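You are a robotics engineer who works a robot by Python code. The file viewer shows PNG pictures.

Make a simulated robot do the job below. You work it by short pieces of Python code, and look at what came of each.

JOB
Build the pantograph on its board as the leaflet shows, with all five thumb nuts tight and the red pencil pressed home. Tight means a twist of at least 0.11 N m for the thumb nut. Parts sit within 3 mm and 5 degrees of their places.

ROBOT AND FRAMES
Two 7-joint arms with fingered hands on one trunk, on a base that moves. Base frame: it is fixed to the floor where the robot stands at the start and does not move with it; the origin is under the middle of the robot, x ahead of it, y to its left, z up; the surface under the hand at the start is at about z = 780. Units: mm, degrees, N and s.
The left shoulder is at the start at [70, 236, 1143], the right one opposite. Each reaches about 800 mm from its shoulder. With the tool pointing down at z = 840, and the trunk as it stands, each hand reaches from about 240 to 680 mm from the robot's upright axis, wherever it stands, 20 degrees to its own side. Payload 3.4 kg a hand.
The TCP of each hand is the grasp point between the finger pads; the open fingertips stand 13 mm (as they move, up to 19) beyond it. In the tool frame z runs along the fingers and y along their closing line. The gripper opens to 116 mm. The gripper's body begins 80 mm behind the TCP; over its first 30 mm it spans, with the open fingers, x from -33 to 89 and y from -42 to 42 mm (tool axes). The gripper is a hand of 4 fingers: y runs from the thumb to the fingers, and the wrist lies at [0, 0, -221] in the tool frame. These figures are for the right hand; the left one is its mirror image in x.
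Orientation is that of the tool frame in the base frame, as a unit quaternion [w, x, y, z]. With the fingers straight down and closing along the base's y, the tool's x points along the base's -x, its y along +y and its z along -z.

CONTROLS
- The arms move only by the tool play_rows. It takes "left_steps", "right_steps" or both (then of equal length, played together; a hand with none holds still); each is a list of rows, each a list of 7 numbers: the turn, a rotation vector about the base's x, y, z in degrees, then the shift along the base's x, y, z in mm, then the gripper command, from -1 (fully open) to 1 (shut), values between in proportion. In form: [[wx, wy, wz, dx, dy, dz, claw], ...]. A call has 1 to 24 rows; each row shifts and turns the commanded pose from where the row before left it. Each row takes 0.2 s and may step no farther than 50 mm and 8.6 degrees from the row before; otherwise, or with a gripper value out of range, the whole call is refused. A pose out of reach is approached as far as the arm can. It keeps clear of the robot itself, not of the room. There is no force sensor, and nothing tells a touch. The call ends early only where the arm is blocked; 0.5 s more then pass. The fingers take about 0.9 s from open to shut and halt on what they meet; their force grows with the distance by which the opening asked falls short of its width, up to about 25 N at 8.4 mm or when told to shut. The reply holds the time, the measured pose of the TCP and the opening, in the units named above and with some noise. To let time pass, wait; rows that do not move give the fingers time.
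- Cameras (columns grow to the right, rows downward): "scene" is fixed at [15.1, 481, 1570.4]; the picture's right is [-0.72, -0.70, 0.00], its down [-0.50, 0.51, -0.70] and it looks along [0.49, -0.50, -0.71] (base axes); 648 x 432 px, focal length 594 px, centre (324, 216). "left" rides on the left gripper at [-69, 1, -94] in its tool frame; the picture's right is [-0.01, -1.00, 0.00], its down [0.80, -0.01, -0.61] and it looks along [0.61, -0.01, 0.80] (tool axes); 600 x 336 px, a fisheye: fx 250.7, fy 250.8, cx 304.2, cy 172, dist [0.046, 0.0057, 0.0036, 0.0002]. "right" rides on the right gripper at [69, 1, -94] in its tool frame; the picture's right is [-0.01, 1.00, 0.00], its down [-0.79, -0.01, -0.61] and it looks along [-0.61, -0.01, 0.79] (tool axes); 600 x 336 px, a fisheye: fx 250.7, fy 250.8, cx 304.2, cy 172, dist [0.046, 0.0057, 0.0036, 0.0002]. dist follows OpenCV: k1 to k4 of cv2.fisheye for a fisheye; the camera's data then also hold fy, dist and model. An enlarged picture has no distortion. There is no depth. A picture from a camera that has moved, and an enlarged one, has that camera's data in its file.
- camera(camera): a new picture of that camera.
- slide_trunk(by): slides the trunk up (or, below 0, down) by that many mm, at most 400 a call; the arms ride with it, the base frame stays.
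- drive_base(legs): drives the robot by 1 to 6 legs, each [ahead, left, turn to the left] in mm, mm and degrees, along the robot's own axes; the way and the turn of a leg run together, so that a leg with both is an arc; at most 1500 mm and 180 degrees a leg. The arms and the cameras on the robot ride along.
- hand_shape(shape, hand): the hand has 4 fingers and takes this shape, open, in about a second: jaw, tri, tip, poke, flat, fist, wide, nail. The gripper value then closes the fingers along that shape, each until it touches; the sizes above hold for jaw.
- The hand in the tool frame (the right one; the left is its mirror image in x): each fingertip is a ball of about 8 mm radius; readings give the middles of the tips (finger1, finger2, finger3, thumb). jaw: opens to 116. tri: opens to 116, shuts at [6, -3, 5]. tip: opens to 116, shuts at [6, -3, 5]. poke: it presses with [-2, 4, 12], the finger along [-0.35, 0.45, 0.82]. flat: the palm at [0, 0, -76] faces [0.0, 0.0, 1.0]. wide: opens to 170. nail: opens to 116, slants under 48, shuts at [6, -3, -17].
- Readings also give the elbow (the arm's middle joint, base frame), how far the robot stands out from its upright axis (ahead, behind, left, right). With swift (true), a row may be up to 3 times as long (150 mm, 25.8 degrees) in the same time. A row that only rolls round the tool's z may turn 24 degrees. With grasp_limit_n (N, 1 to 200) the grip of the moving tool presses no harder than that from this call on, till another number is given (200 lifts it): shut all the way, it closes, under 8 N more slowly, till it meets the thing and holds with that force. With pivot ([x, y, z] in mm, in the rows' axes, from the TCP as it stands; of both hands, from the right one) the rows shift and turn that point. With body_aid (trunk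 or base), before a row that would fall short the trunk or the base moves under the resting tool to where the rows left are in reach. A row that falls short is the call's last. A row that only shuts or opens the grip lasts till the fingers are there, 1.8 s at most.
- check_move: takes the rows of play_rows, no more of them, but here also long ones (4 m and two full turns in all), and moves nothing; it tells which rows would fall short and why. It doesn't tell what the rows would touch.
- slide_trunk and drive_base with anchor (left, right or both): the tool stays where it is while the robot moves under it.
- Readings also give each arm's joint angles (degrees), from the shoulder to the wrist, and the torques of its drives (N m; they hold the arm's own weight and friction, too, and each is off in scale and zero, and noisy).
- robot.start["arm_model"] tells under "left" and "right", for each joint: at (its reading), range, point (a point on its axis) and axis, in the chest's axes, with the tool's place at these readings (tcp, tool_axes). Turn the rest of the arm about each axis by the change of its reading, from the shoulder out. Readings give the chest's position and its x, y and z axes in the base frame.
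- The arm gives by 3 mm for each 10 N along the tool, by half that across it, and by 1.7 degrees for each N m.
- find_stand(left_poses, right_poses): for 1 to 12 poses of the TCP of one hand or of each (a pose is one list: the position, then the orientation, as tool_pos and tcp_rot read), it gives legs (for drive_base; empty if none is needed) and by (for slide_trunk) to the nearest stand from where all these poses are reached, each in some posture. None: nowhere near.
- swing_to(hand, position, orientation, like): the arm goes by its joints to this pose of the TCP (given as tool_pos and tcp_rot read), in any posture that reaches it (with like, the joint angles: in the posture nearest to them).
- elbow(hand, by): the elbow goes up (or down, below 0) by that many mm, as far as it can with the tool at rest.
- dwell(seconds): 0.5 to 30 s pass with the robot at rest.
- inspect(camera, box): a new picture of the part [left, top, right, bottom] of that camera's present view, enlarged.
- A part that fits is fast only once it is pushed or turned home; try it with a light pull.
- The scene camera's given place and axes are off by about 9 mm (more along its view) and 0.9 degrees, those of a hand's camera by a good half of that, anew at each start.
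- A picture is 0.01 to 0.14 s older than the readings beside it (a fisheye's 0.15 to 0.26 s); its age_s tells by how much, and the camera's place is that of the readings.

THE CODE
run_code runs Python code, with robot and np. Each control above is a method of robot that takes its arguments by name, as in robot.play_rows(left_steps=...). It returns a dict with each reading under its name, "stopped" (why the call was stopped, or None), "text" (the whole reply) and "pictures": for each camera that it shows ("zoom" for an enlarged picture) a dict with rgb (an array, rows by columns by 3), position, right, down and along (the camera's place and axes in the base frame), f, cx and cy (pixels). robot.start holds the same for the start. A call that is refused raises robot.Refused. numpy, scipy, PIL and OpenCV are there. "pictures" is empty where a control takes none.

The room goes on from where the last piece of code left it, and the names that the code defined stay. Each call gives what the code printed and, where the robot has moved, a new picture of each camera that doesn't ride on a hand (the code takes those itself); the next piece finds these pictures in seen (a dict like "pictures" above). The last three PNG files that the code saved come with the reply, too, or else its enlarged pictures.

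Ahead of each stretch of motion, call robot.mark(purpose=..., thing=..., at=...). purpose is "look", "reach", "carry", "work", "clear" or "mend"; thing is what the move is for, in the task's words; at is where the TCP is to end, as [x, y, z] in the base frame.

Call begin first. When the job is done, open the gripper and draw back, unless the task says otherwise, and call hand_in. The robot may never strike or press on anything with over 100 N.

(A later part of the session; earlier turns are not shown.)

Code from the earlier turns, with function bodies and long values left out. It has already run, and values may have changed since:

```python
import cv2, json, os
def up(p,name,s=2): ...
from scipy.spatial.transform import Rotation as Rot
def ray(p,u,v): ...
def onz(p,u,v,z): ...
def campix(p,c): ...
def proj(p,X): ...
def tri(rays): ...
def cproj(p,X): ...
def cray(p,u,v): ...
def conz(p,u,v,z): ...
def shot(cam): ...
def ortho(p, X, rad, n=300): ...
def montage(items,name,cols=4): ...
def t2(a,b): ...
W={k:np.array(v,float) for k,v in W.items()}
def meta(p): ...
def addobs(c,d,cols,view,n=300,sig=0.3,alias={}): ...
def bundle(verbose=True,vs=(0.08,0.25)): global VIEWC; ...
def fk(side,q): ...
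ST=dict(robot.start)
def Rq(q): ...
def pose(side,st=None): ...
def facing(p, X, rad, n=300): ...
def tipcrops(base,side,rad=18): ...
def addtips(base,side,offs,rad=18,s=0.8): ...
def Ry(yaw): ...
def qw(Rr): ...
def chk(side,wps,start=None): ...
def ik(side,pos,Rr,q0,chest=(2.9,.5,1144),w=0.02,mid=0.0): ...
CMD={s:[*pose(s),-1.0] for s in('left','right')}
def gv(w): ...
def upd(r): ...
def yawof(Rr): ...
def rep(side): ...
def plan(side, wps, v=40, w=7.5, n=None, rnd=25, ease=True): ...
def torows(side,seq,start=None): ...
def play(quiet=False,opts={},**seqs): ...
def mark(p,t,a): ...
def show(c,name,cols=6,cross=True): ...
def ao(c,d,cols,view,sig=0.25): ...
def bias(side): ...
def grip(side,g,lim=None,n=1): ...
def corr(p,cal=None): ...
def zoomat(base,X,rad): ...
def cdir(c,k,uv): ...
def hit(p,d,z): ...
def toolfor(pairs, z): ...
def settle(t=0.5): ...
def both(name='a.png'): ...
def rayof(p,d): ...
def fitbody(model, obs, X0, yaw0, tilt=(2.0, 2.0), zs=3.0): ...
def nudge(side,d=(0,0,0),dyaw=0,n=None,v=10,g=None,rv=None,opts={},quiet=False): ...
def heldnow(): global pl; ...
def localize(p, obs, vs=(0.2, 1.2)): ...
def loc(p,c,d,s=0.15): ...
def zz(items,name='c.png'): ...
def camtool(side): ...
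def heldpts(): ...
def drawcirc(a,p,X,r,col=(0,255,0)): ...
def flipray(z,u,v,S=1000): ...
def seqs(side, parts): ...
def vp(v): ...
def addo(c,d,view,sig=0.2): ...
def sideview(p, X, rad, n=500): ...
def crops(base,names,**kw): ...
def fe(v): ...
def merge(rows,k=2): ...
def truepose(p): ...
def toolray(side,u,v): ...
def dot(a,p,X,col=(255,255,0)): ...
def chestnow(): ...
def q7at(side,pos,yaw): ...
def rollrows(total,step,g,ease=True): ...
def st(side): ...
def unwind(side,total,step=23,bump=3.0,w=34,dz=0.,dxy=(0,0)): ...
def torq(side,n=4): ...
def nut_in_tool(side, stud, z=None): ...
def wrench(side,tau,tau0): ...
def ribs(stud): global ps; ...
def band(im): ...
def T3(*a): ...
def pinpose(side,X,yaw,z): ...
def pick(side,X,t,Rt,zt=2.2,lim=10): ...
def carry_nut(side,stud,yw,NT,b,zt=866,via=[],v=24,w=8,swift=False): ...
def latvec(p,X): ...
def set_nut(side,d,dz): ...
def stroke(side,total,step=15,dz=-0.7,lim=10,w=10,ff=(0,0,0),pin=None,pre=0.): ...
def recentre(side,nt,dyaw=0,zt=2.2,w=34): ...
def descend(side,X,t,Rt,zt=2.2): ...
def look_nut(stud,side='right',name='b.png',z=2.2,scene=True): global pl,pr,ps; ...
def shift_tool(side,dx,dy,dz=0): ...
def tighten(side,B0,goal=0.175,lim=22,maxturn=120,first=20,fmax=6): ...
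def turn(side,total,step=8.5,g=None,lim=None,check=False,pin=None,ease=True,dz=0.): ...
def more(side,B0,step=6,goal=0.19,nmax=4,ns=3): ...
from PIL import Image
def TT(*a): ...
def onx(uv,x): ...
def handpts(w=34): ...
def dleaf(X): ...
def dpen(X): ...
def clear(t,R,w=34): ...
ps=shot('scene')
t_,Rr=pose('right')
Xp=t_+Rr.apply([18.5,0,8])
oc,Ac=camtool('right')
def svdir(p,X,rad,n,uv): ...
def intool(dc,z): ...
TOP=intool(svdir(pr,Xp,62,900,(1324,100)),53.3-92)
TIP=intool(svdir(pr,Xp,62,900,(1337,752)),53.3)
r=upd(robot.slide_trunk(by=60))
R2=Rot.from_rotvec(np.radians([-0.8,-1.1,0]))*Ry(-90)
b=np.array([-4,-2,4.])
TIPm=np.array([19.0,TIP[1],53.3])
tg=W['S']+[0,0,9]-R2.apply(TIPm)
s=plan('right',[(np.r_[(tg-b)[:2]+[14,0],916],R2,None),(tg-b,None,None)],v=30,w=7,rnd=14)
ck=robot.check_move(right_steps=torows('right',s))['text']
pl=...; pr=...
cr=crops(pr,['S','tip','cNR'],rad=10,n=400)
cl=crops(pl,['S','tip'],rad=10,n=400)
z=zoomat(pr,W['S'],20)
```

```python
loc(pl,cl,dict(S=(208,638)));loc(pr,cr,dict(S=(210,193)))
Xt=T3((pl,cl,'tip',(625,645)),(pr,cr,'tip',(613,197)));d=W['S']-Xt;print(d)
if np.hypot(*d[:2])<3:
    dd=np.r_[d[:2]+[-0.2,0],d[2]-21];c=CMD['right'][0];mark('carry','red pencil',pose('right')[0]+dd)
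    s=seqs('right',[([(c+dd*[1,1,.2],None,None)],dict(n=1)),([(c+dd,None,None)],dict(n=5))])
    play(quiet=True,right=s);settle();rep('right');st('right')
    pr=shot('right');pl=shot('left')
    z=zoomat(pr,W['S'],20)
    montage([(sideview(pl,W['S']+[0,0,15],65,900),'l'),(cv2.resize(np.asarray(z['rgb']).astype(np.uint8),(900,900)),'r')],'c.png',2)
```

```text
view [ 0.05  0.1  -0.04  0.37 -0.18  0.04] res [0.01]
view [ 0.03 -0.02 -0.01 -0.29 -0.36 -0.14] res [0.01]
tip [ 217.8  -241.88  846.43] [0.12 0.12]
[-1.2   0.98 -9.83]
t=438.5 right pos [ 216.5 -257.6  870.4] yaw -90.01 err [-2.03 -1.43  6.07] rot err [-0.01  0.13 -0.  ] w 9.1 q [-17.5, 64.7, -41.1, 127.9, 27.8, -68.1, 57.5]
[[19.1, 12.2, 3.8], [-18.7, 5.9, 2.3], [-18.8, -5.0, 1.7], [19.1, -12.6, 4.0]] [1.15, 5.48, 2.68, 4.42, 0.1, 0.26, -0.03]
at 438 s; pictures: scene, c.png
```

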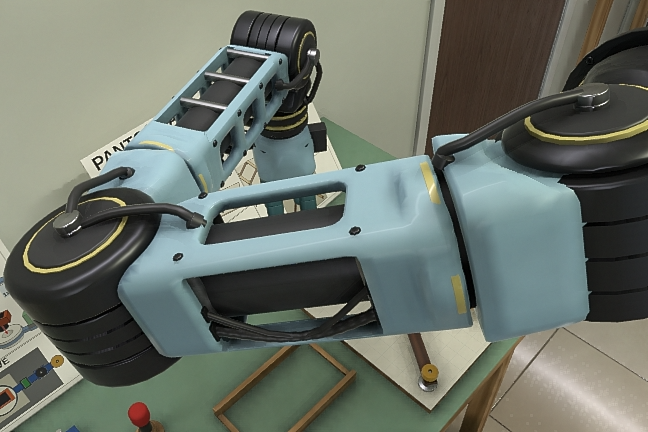

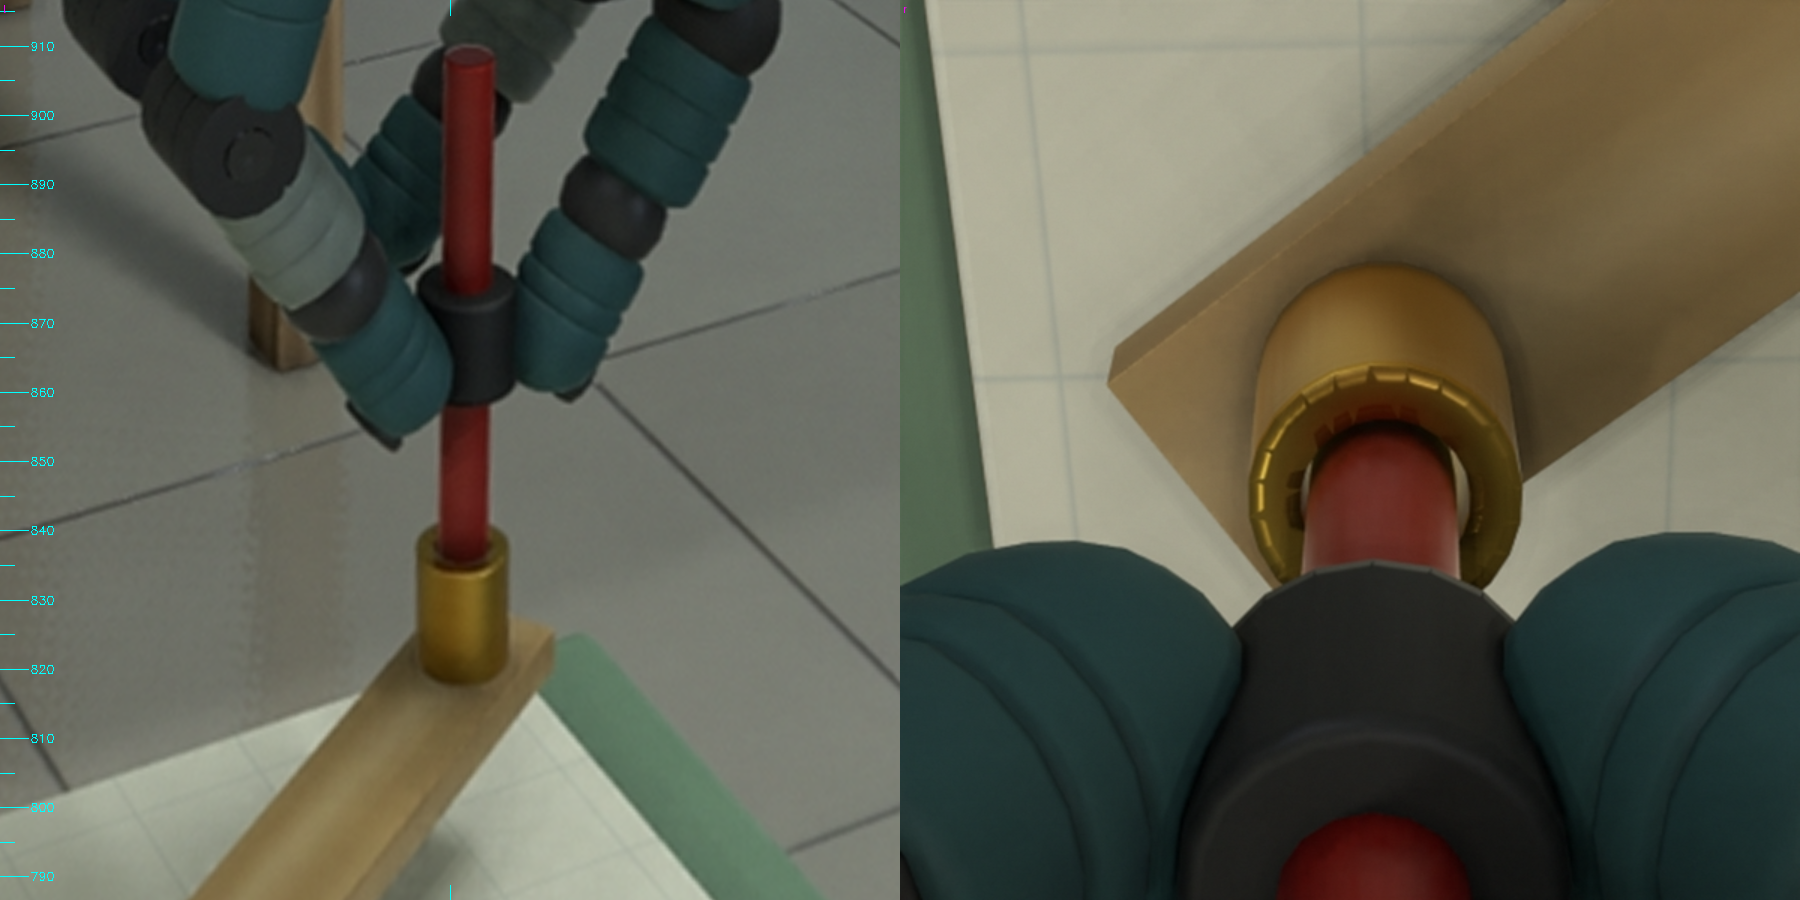

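```python
def lookS(name='c.png',sz=900):
    global pl,pr
    pr=shot('right');pl=shot('left');z=zoomat(pr,W['S'],20)
    montage([(sideview(pl,W['S']+[0,0,2],52,sz),'l'),(cv2.resize(np.asarray(z['rgb']).astype(np.uint8),(sz,sz)),'r')],name,2)
T0=np.vstack([ST['right_joint torques'],torq('right',2)]);B0=T0.mean(0)
mark('work','red pencil',pose('right')[0]+[0.4,0,-19.5])
nudge('right',(0.4,-0.1,-19.5),n=5,quiet=True,opts=dict(grasp_limit_n=22));settle();rep('right');st('right')
print(wrench('right',ST['right_joint torques'],B0));lookS()
```

```text
t=441.4 right pos [ 217.2 -258.4  849.1] yaw -90.01 err [-1.73 -2.13  4.27] rot err [-0.01  0.13 -0.  ] w 9.0 q [-16.9, 61.7, -42.4, 123.8, 26.1, -66.6, 56.1]
[[19.1, 12.2, 3.8], [-19.3, 5.8, 1.8], [-18.8, -5.0, 1.7], [19.1, -12.6, 4.0]] [1.28, 5.44, 2.71, 3.79, 0.13, 0.18, -0.01]
[ 0.06 -0.28  0.74 -0.01]
at 441 s; pictures: scene, c.png
```

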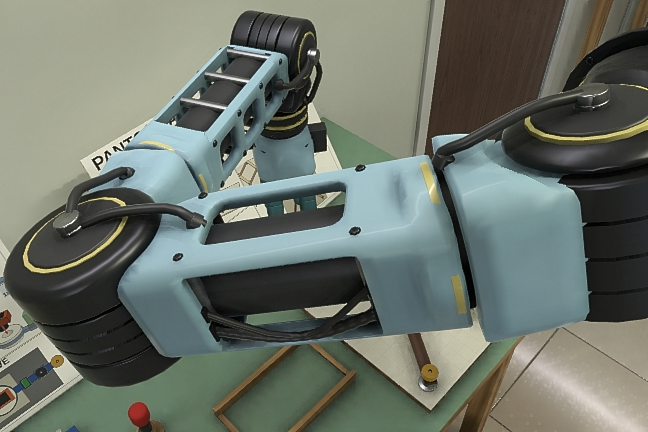

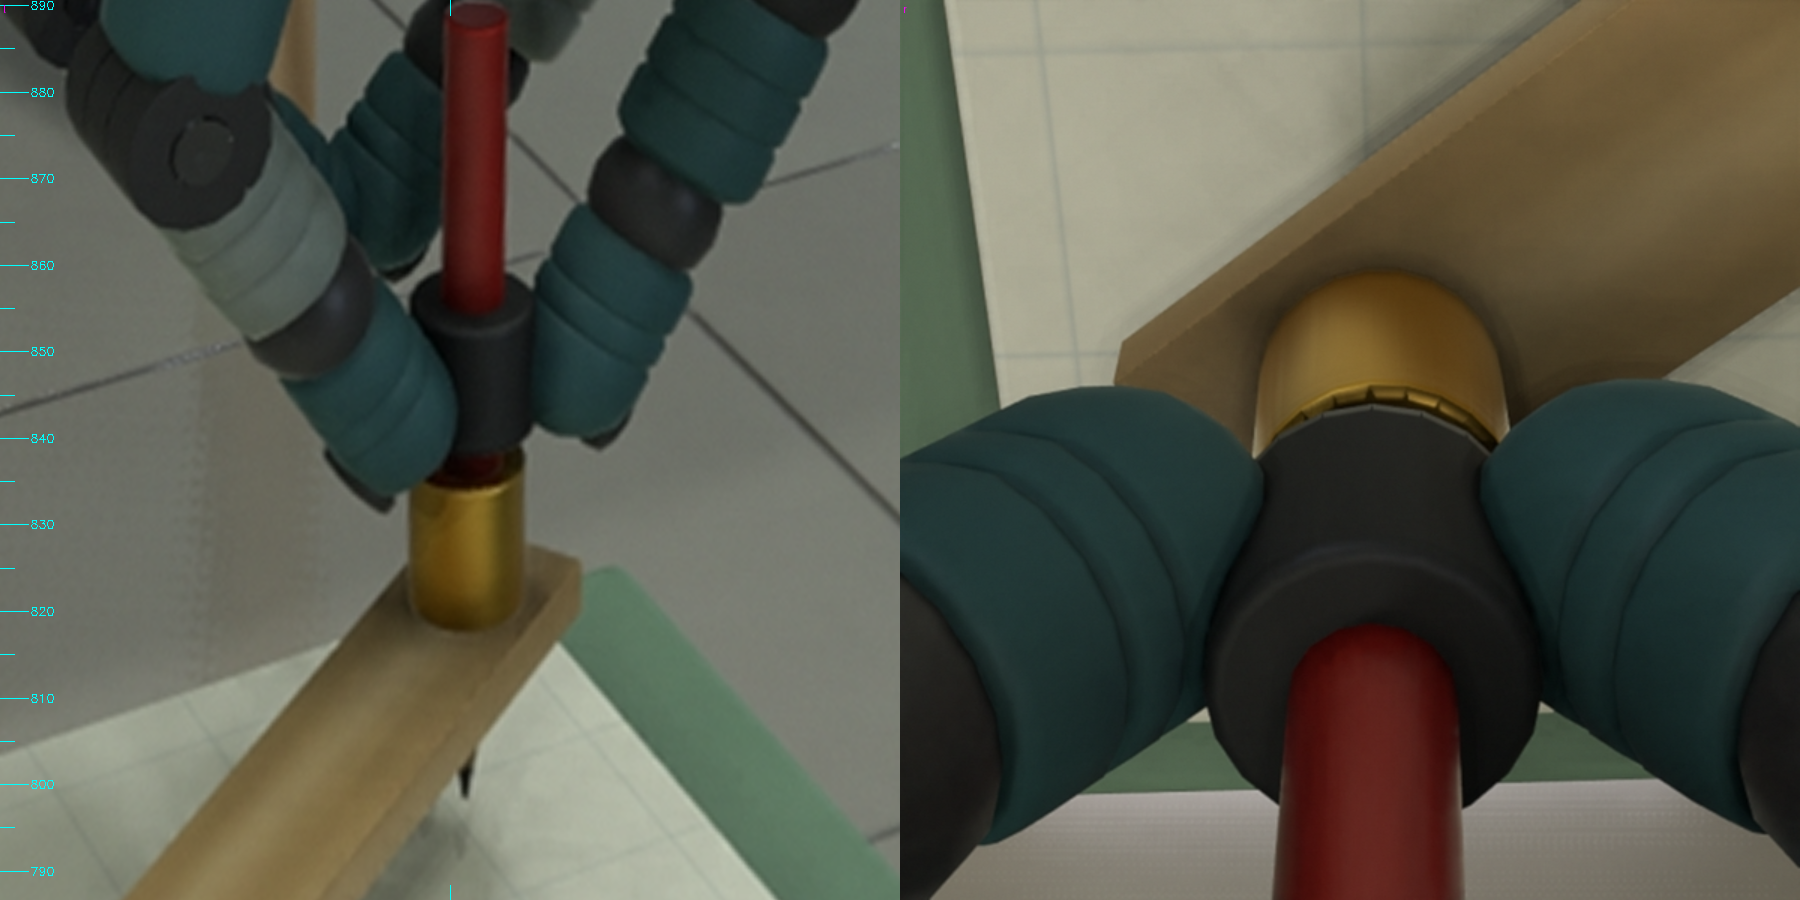

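```python
mark('work','red pencil',pose('right')[0]+[0,0,-5])
nudge('right',(0.2,0,-6),n=4,quiet=True);settle();rep('right');st('right')
T=np.vstack([ST['right_joint torques'],torq('right',1)]);print(wrench('right',T.mean(0),B0));lookS()
```

```text
t=443.1 right pos [ 216.6 -257.8  843.4] yaw -90.01 err [-2.53 -1.53  4.57] rot err [0.15 0.13 0.  ] w 9.1 q [-16.8, 60.9, -42.7, 122.6, 25.8, -65.9, 55.6]
[[19.1, 12.2, 3.8], [-19.3, 5.8, 1.8], [-18.8, -5.0, 1.7], [19.1, -12.6, 4.0]] [-0.02, 5.21, 1.94, 2.88, 0.21, 0.19, 0.01]
[ 0.53 -0.45  5.65  0.04]
at 444 s; pictures: scene, c.png
```

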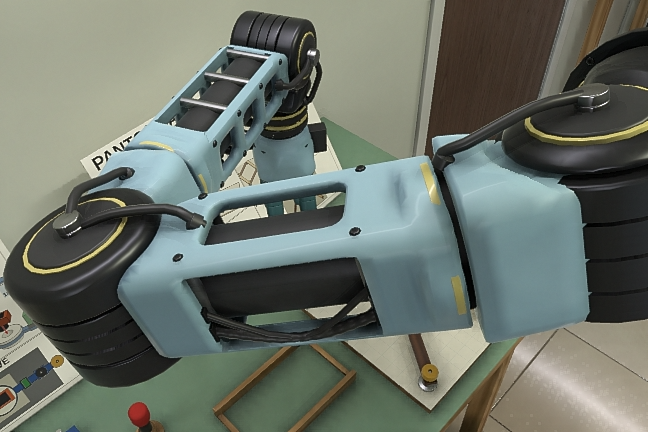

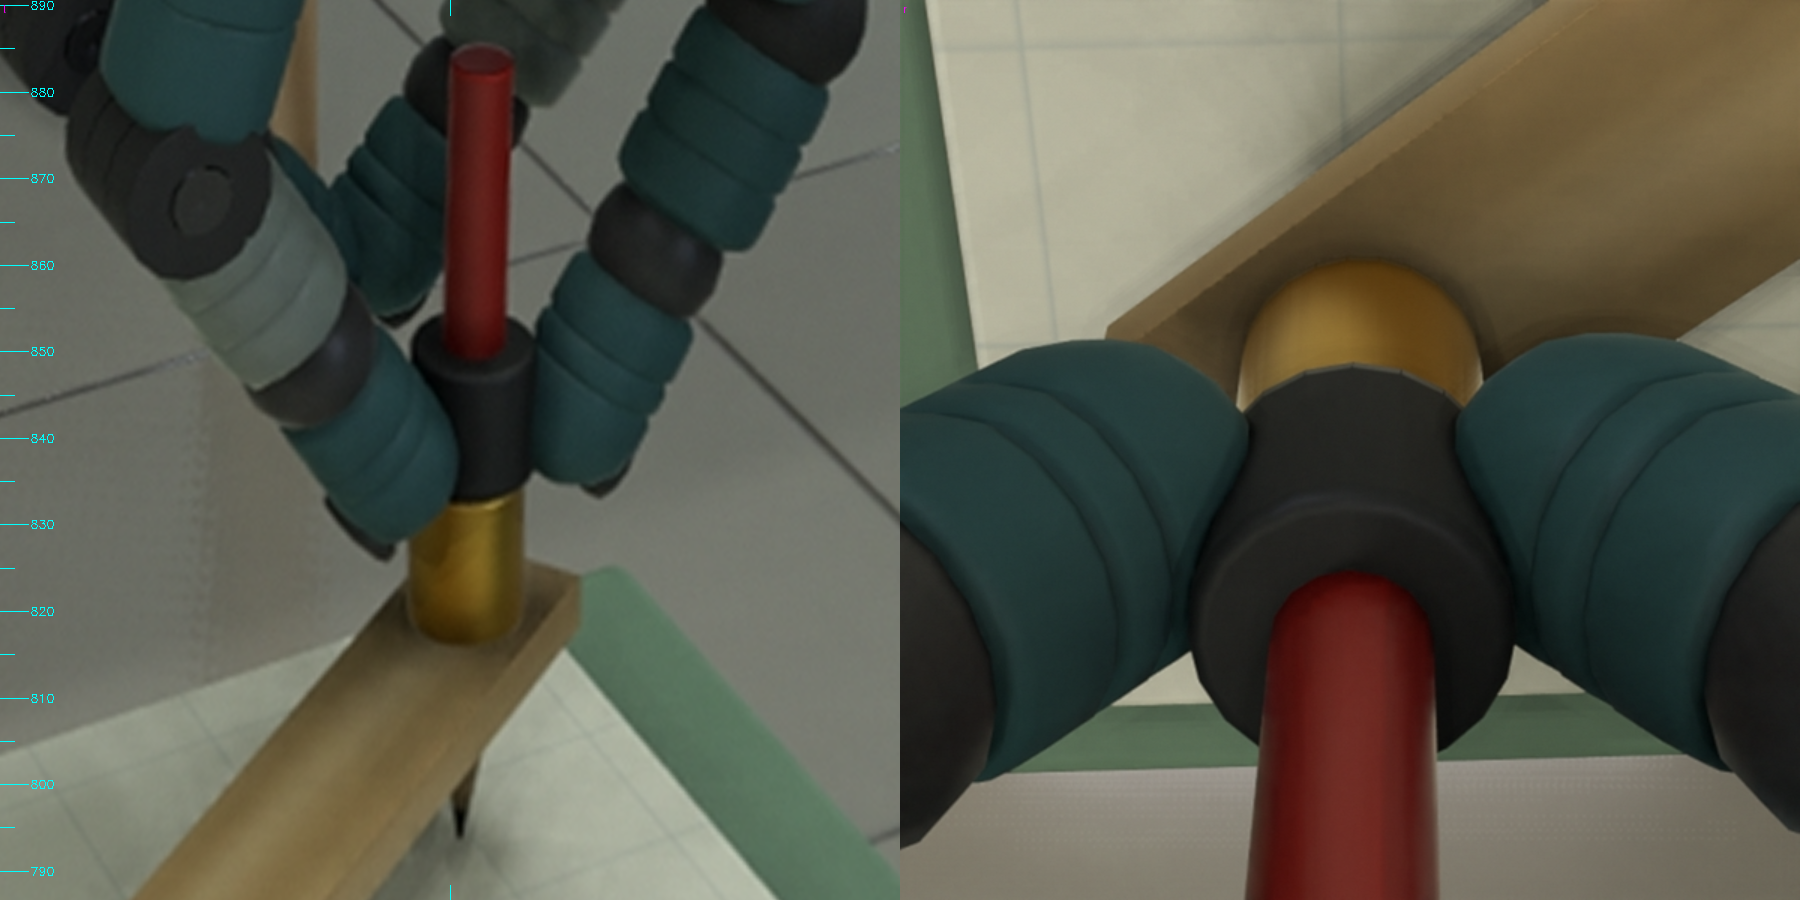

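```python
mark('work','red pencil',pose('right')[0]+[0,0,-1])
nudge('right',(0.2,0,-1.3),n=1,quiet=True);settle();rep('right');st('right')
T=np.vstack([ST['right_joint torques'],torq('right',1)]);print(wrench('right',T.mean(0),B0));lookS()
```

```text
t=444.6 right pos [ 216.3 -257.7  844.2] yaw -90.01 err [-3.03 -1.43  6.67] rot err [0.15 0.13 0.  ] w 9.0 q [-16.6, 60.8, -42.7, 122.4, 26.1, -65.9, 55.3]
[[19.1, 12.2, 3.8], [-19.3, 5.8, 1.8], [-18.8, -5.0, 1.7], [19.1, -12.6, 4.0]] [0.18, 4.97, 2.16, 2.26, 0.01, 0.26, 0.06]
[0.61 0.69 8.1  0.03]
at 445 s; pictures: scene, c.png
```

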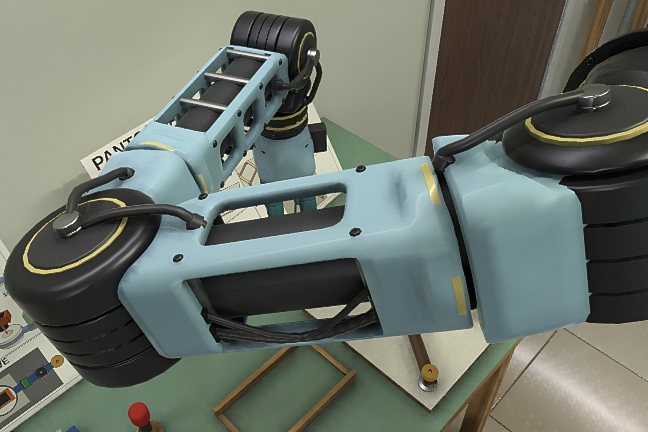

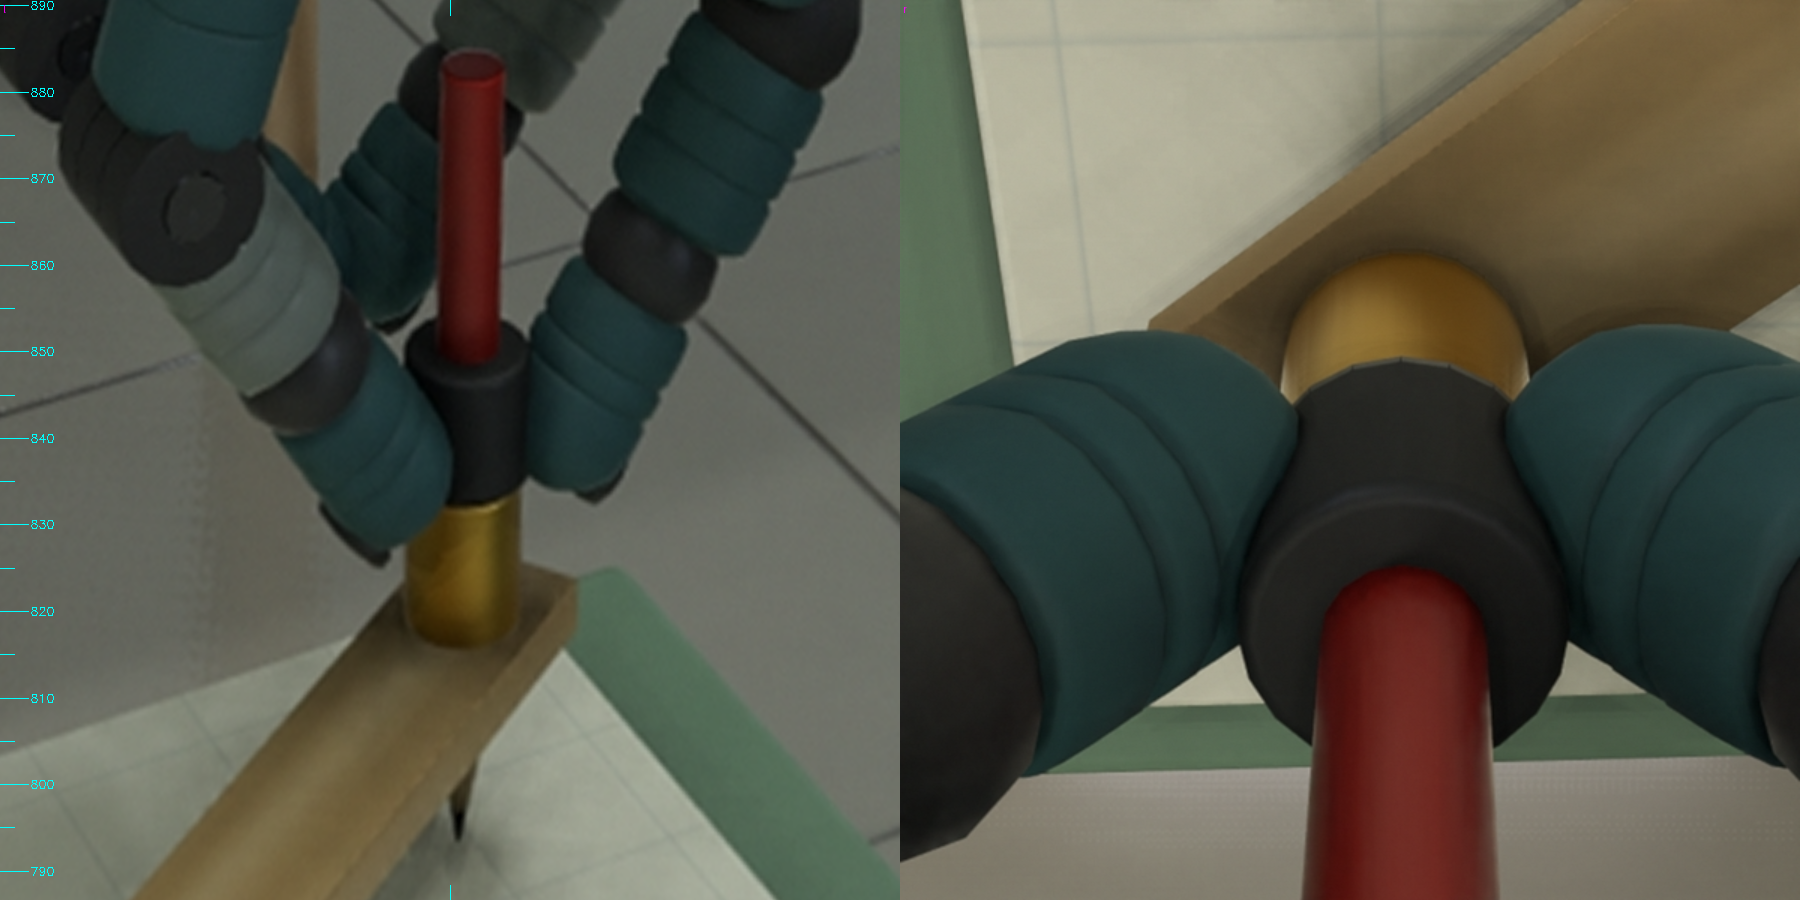

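```python
mark('work','red pencil',pose('right')[0]+[0,0,4])
nudge('right',(-0.2,0,6.6),n=3,quiet=True);settle();rep('right');st('right')
T=np.vstack([ST['right_joint torques'],torq('right',1)]);print(wrench('right',T.mean(0),B0));lookS()
```

```text
t=446.5 right pos [ 216.2 -258.8  848.1] yaw -90.01 err [-2.93 -2.53  3.97] rot err [-0.01  0.13 -0.  ] w 8.9 q [-17.1, 61.7, -42.4, 123.5, 26.1, -66.3, 56.0]
[[19.1, 12.2, 3.8], [-19.3, 5.8, 1.8], [-18.8, -5.0, 1.7], [19.1, -12.6, 4.0]] [1.01, 5.3, 2.67, 4.17, 0.12, 0.1, 0.04]
[-0.4  -0.49 -0.75  0.02]
at 447 s; pictures: scene, c.png
```

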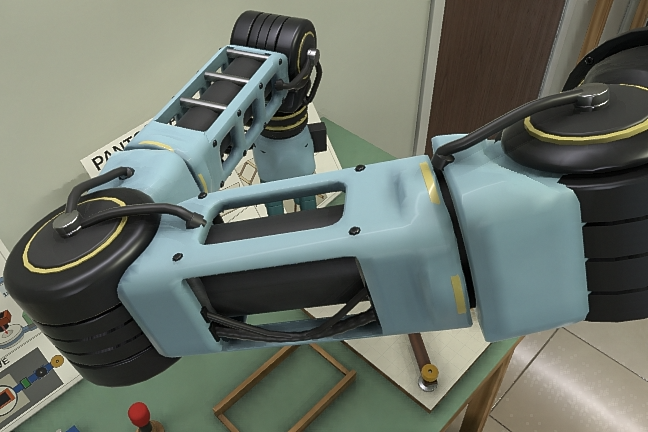

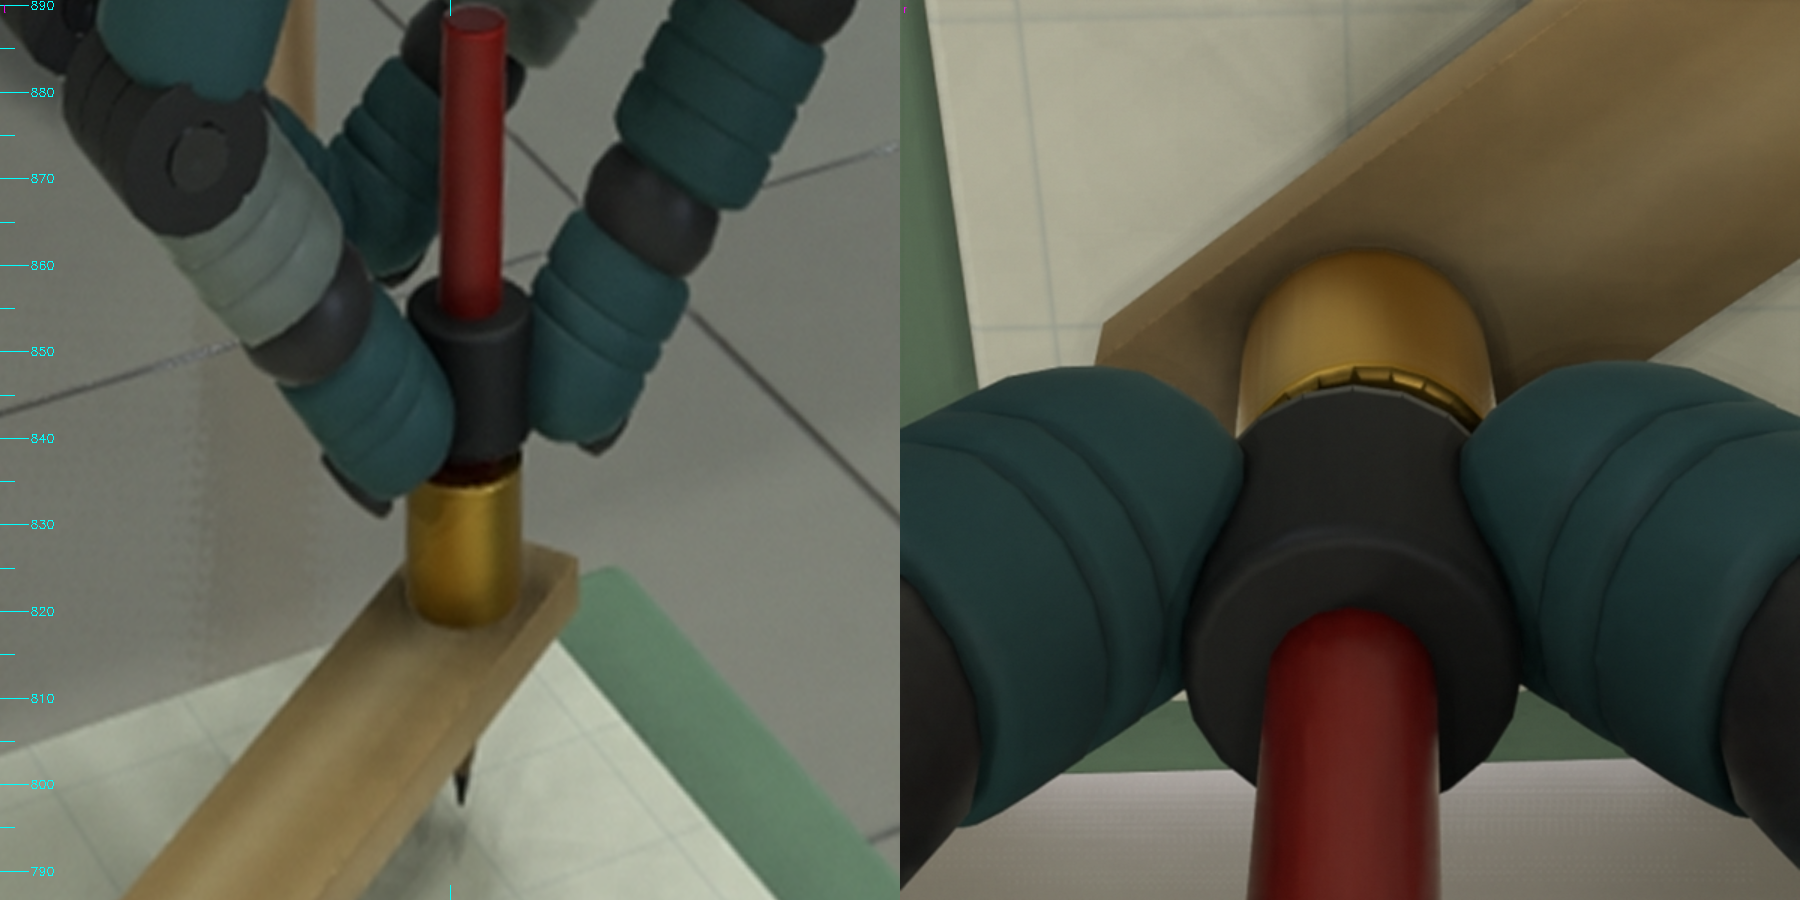

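```python
pl=shot('left');cl=crops(pl,['cFL','NT','NM']);show(cl,'b.png',3)
montage([(sideview(pl,W['S']+[0,0,-4],20,900),'l'),(sideview(pl,W['S']+[0,0,-36],20,900),'l')],'c.png',2)
```

```text
at 447 s; pictures: b.png, c.png
```

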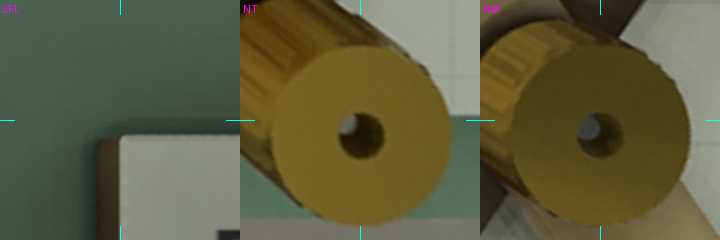

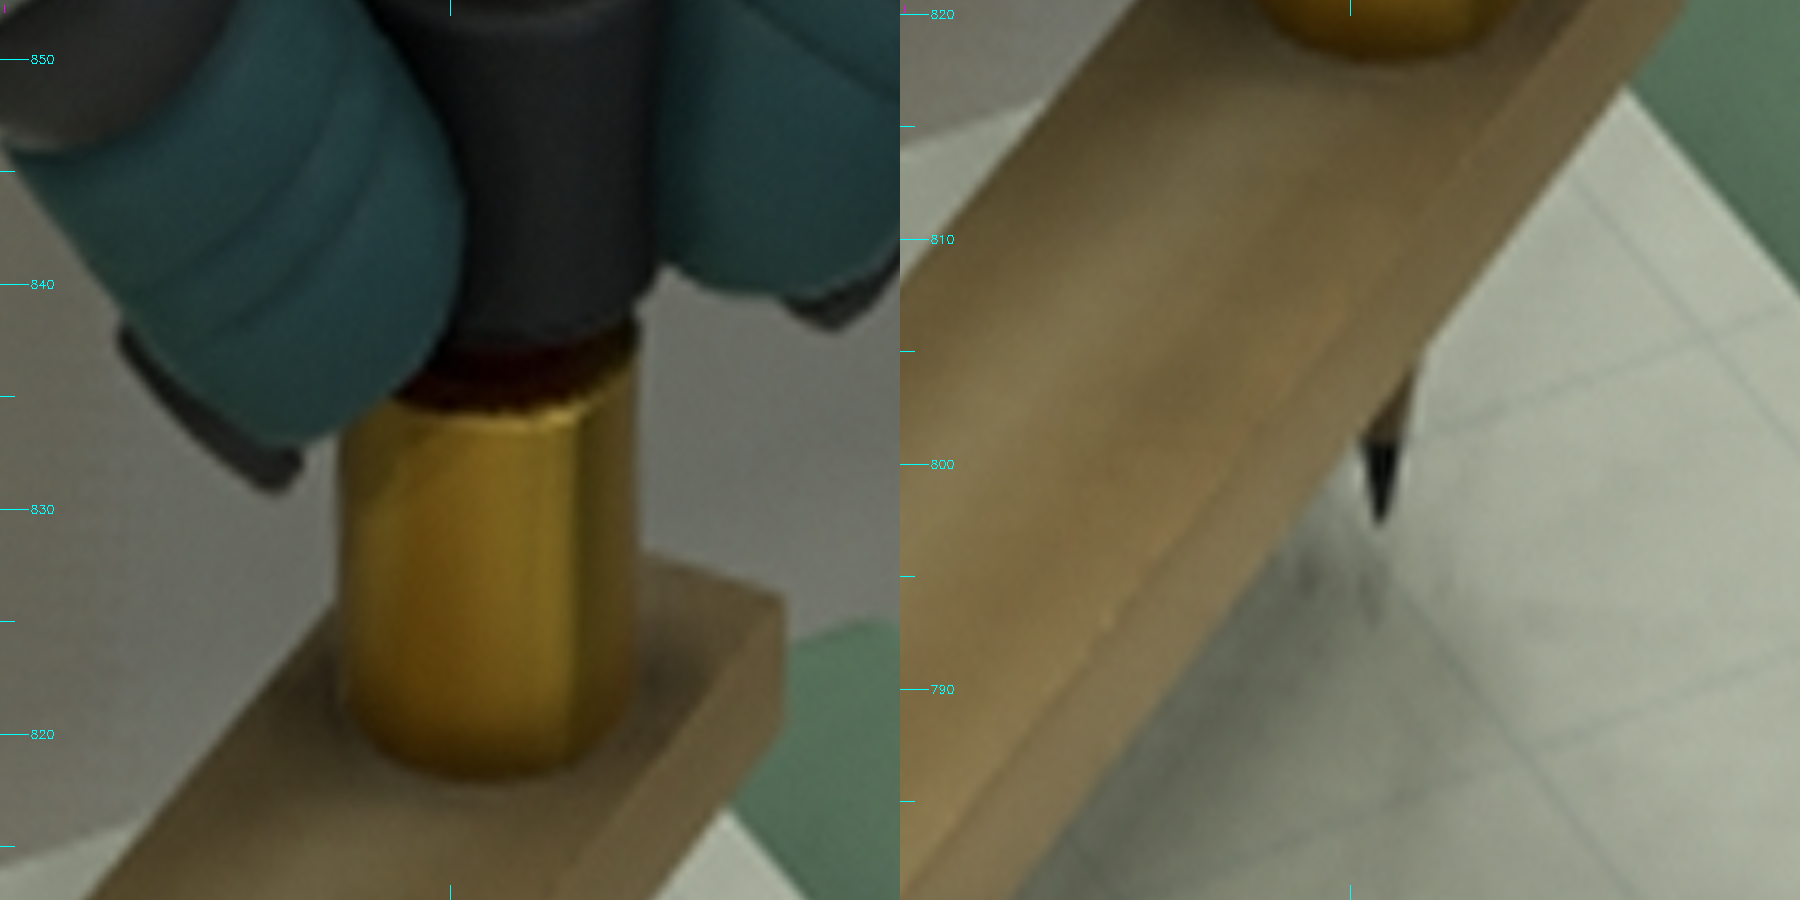

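```python
c=CMD['right'];R2=Rot.from_rotvec(np.radians([0,0.85,0]))*c[1]
off=np.array([18.3,0,25.]);p2=c[0]+c[1].apply(off)-R2.apply(off)+[0,0,45]
mark('mend','red pencil',pose('right')[0]+[0,0,45])
s=plan('right',[(p2,R2,None)],n=6)
play(quiet=True,right=s);settle();rep('right');st('right')
pr=shot('right');pl=shot('left')
W['tip']=W['S']+[0,0,5]
cr=crops(pr,['S','tip'],rad=10,n=400);cl=crops(pl,['S','tip'],rad=10,n=400)
show({**{'r'+k:v for k,v in cr.items()},**{'l'+k:v for k,v in cl.items()}},'b.png',4)
montage([(sideview(pl,W['S']+[0,0,35],68,900),'l'),(sideview(pr,W['S']+[0,0,35],68,900),'r')],'c.png',2);up(pr,'a.png')
```

```text
t=449.4 right pos [ 217.6 -256.9  893.3] yaw -90.00 err [-1.91 -0.63  4.17] rot err [-0.01 -0.07 -0.01] w 8.9 q [-16.2, 68.1, -40.6, 132.3, 31.1, -70.4, 59.1]
[[19.1, 12.2, 3.8], [-19.3, 5.8, 1.8], [-18.8, -5.0, 1.7], [19.1, -12.6, 4.0]] [1.14, 4.93, 2.68, 3.99, 0.09, 0.27, 0.02]
at 449 s; pictures: scene, b.png, c.png, a.png
```

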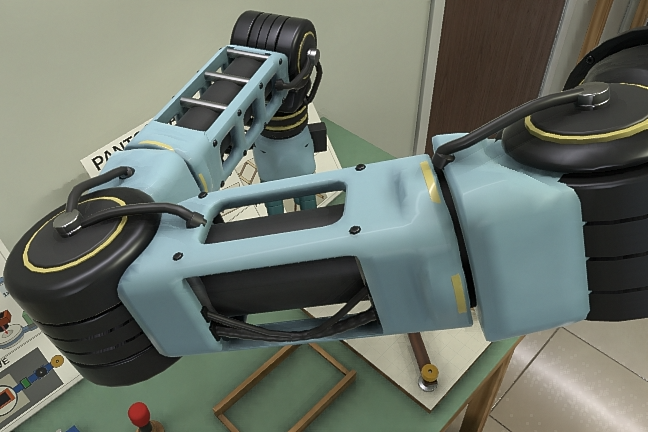

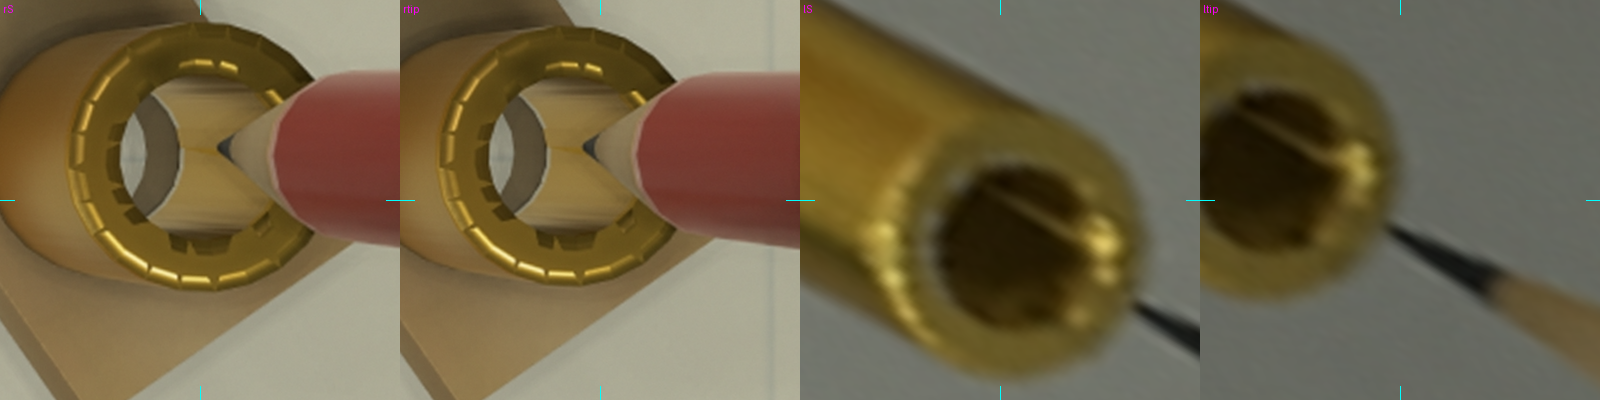

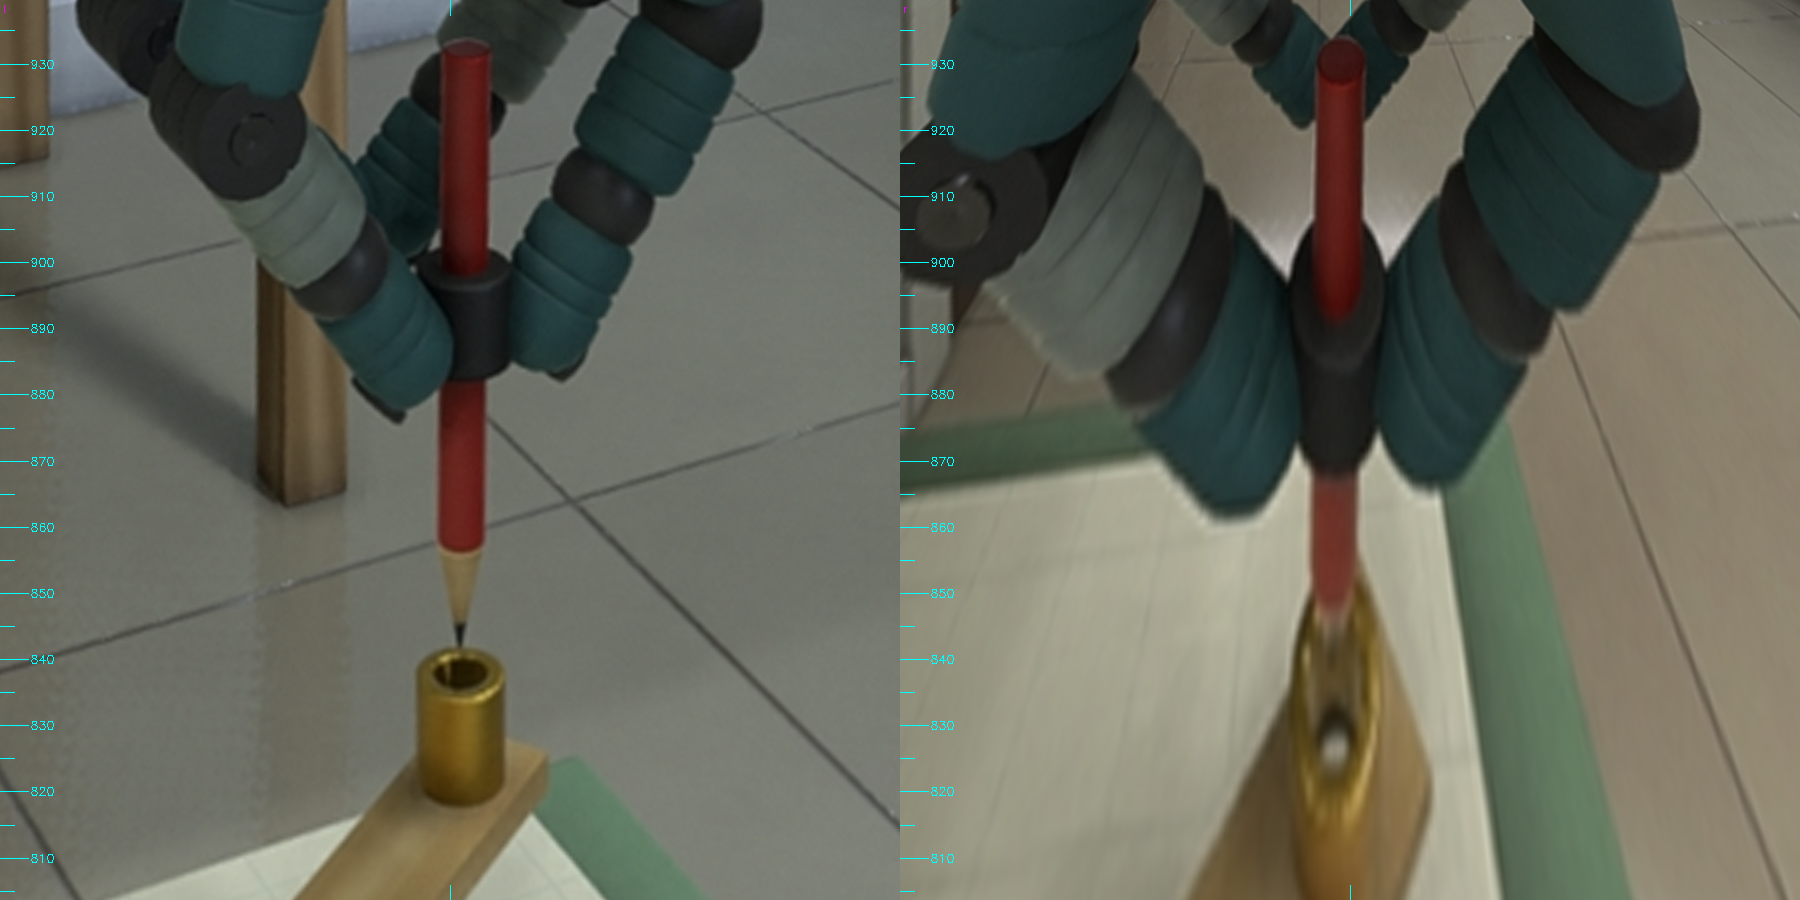

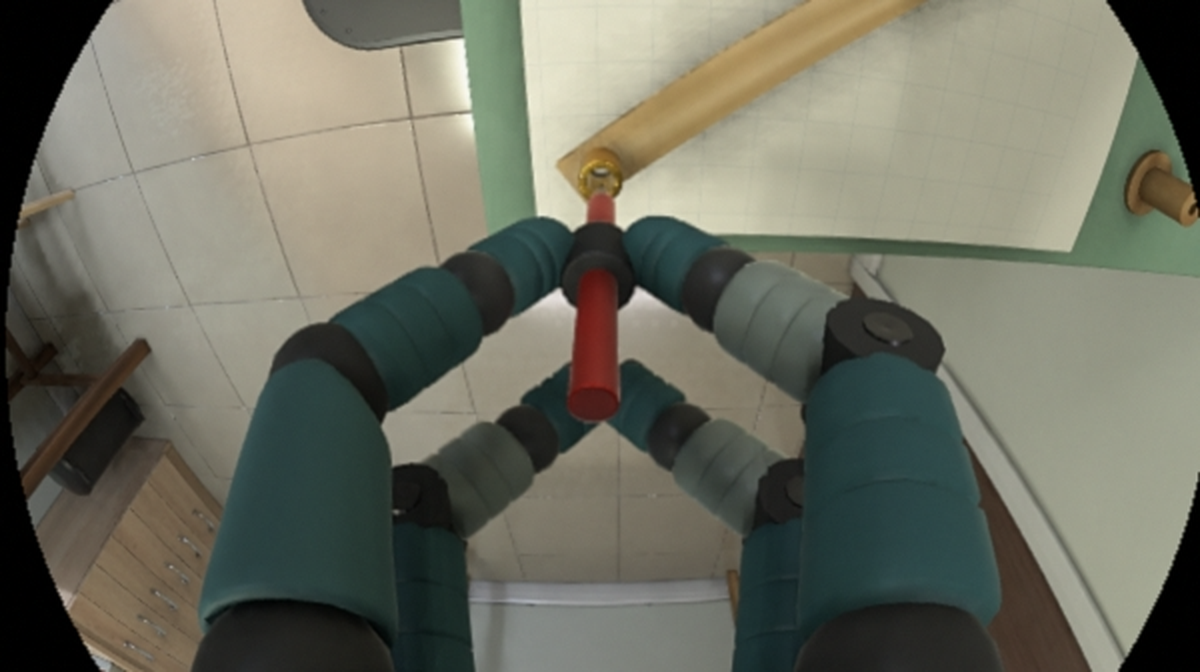

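```python
mark('mend','red pencil',pose('right')[0]+[0,0,-45])
nudge('right',(-0.1,-0.1,-45.3),n=7,quiet=True);settle();rep('right');st('right')
T0=np.vstack([ST['right_joint torques'],torq('right',2)]);print(wrench('right',T0.mean(0),B0));B0=T0.mean(0)
pl=shot('left');PL0=pl
def svs():
    o={}
    for k,X,rad in[('S',W['S']+[0,0,-14],36),('NB',W['NB']+[0,0,-15],36),('NT',W['NT']+[0,0,-15],36),('NM',W['NM']+[0,0,-15],36)]:
        o[k]=sideview(PL0,X,rad,720)
    return o
SV0=svs();montage([(v,k) for k,v in SV0.items()],'c.png',2)
```

```text
t=452.1 right pos [ 217.3 -258.8  847.4] yaw -90.00 err [-2.11 -2.43  3.57] rot err [-0.01 -0.07 -0.01] w 8.9 q [-15.4, 61.4, -43.6, 122.8, 27.1, -66.7, 55.7]
[[19.1, 12.2, 3.8], [-19.3, 5.8, 1.8], [-18.8, -5.0, 1.7], [19.1, -12.6, 4.0]] [2.12, 4.53, 2.9, 3.95, -0.03, 0.15, -0.03]
[-0.08 -0.01  0.42  0.01]
at 453 s; pictures: scene, c.png
```

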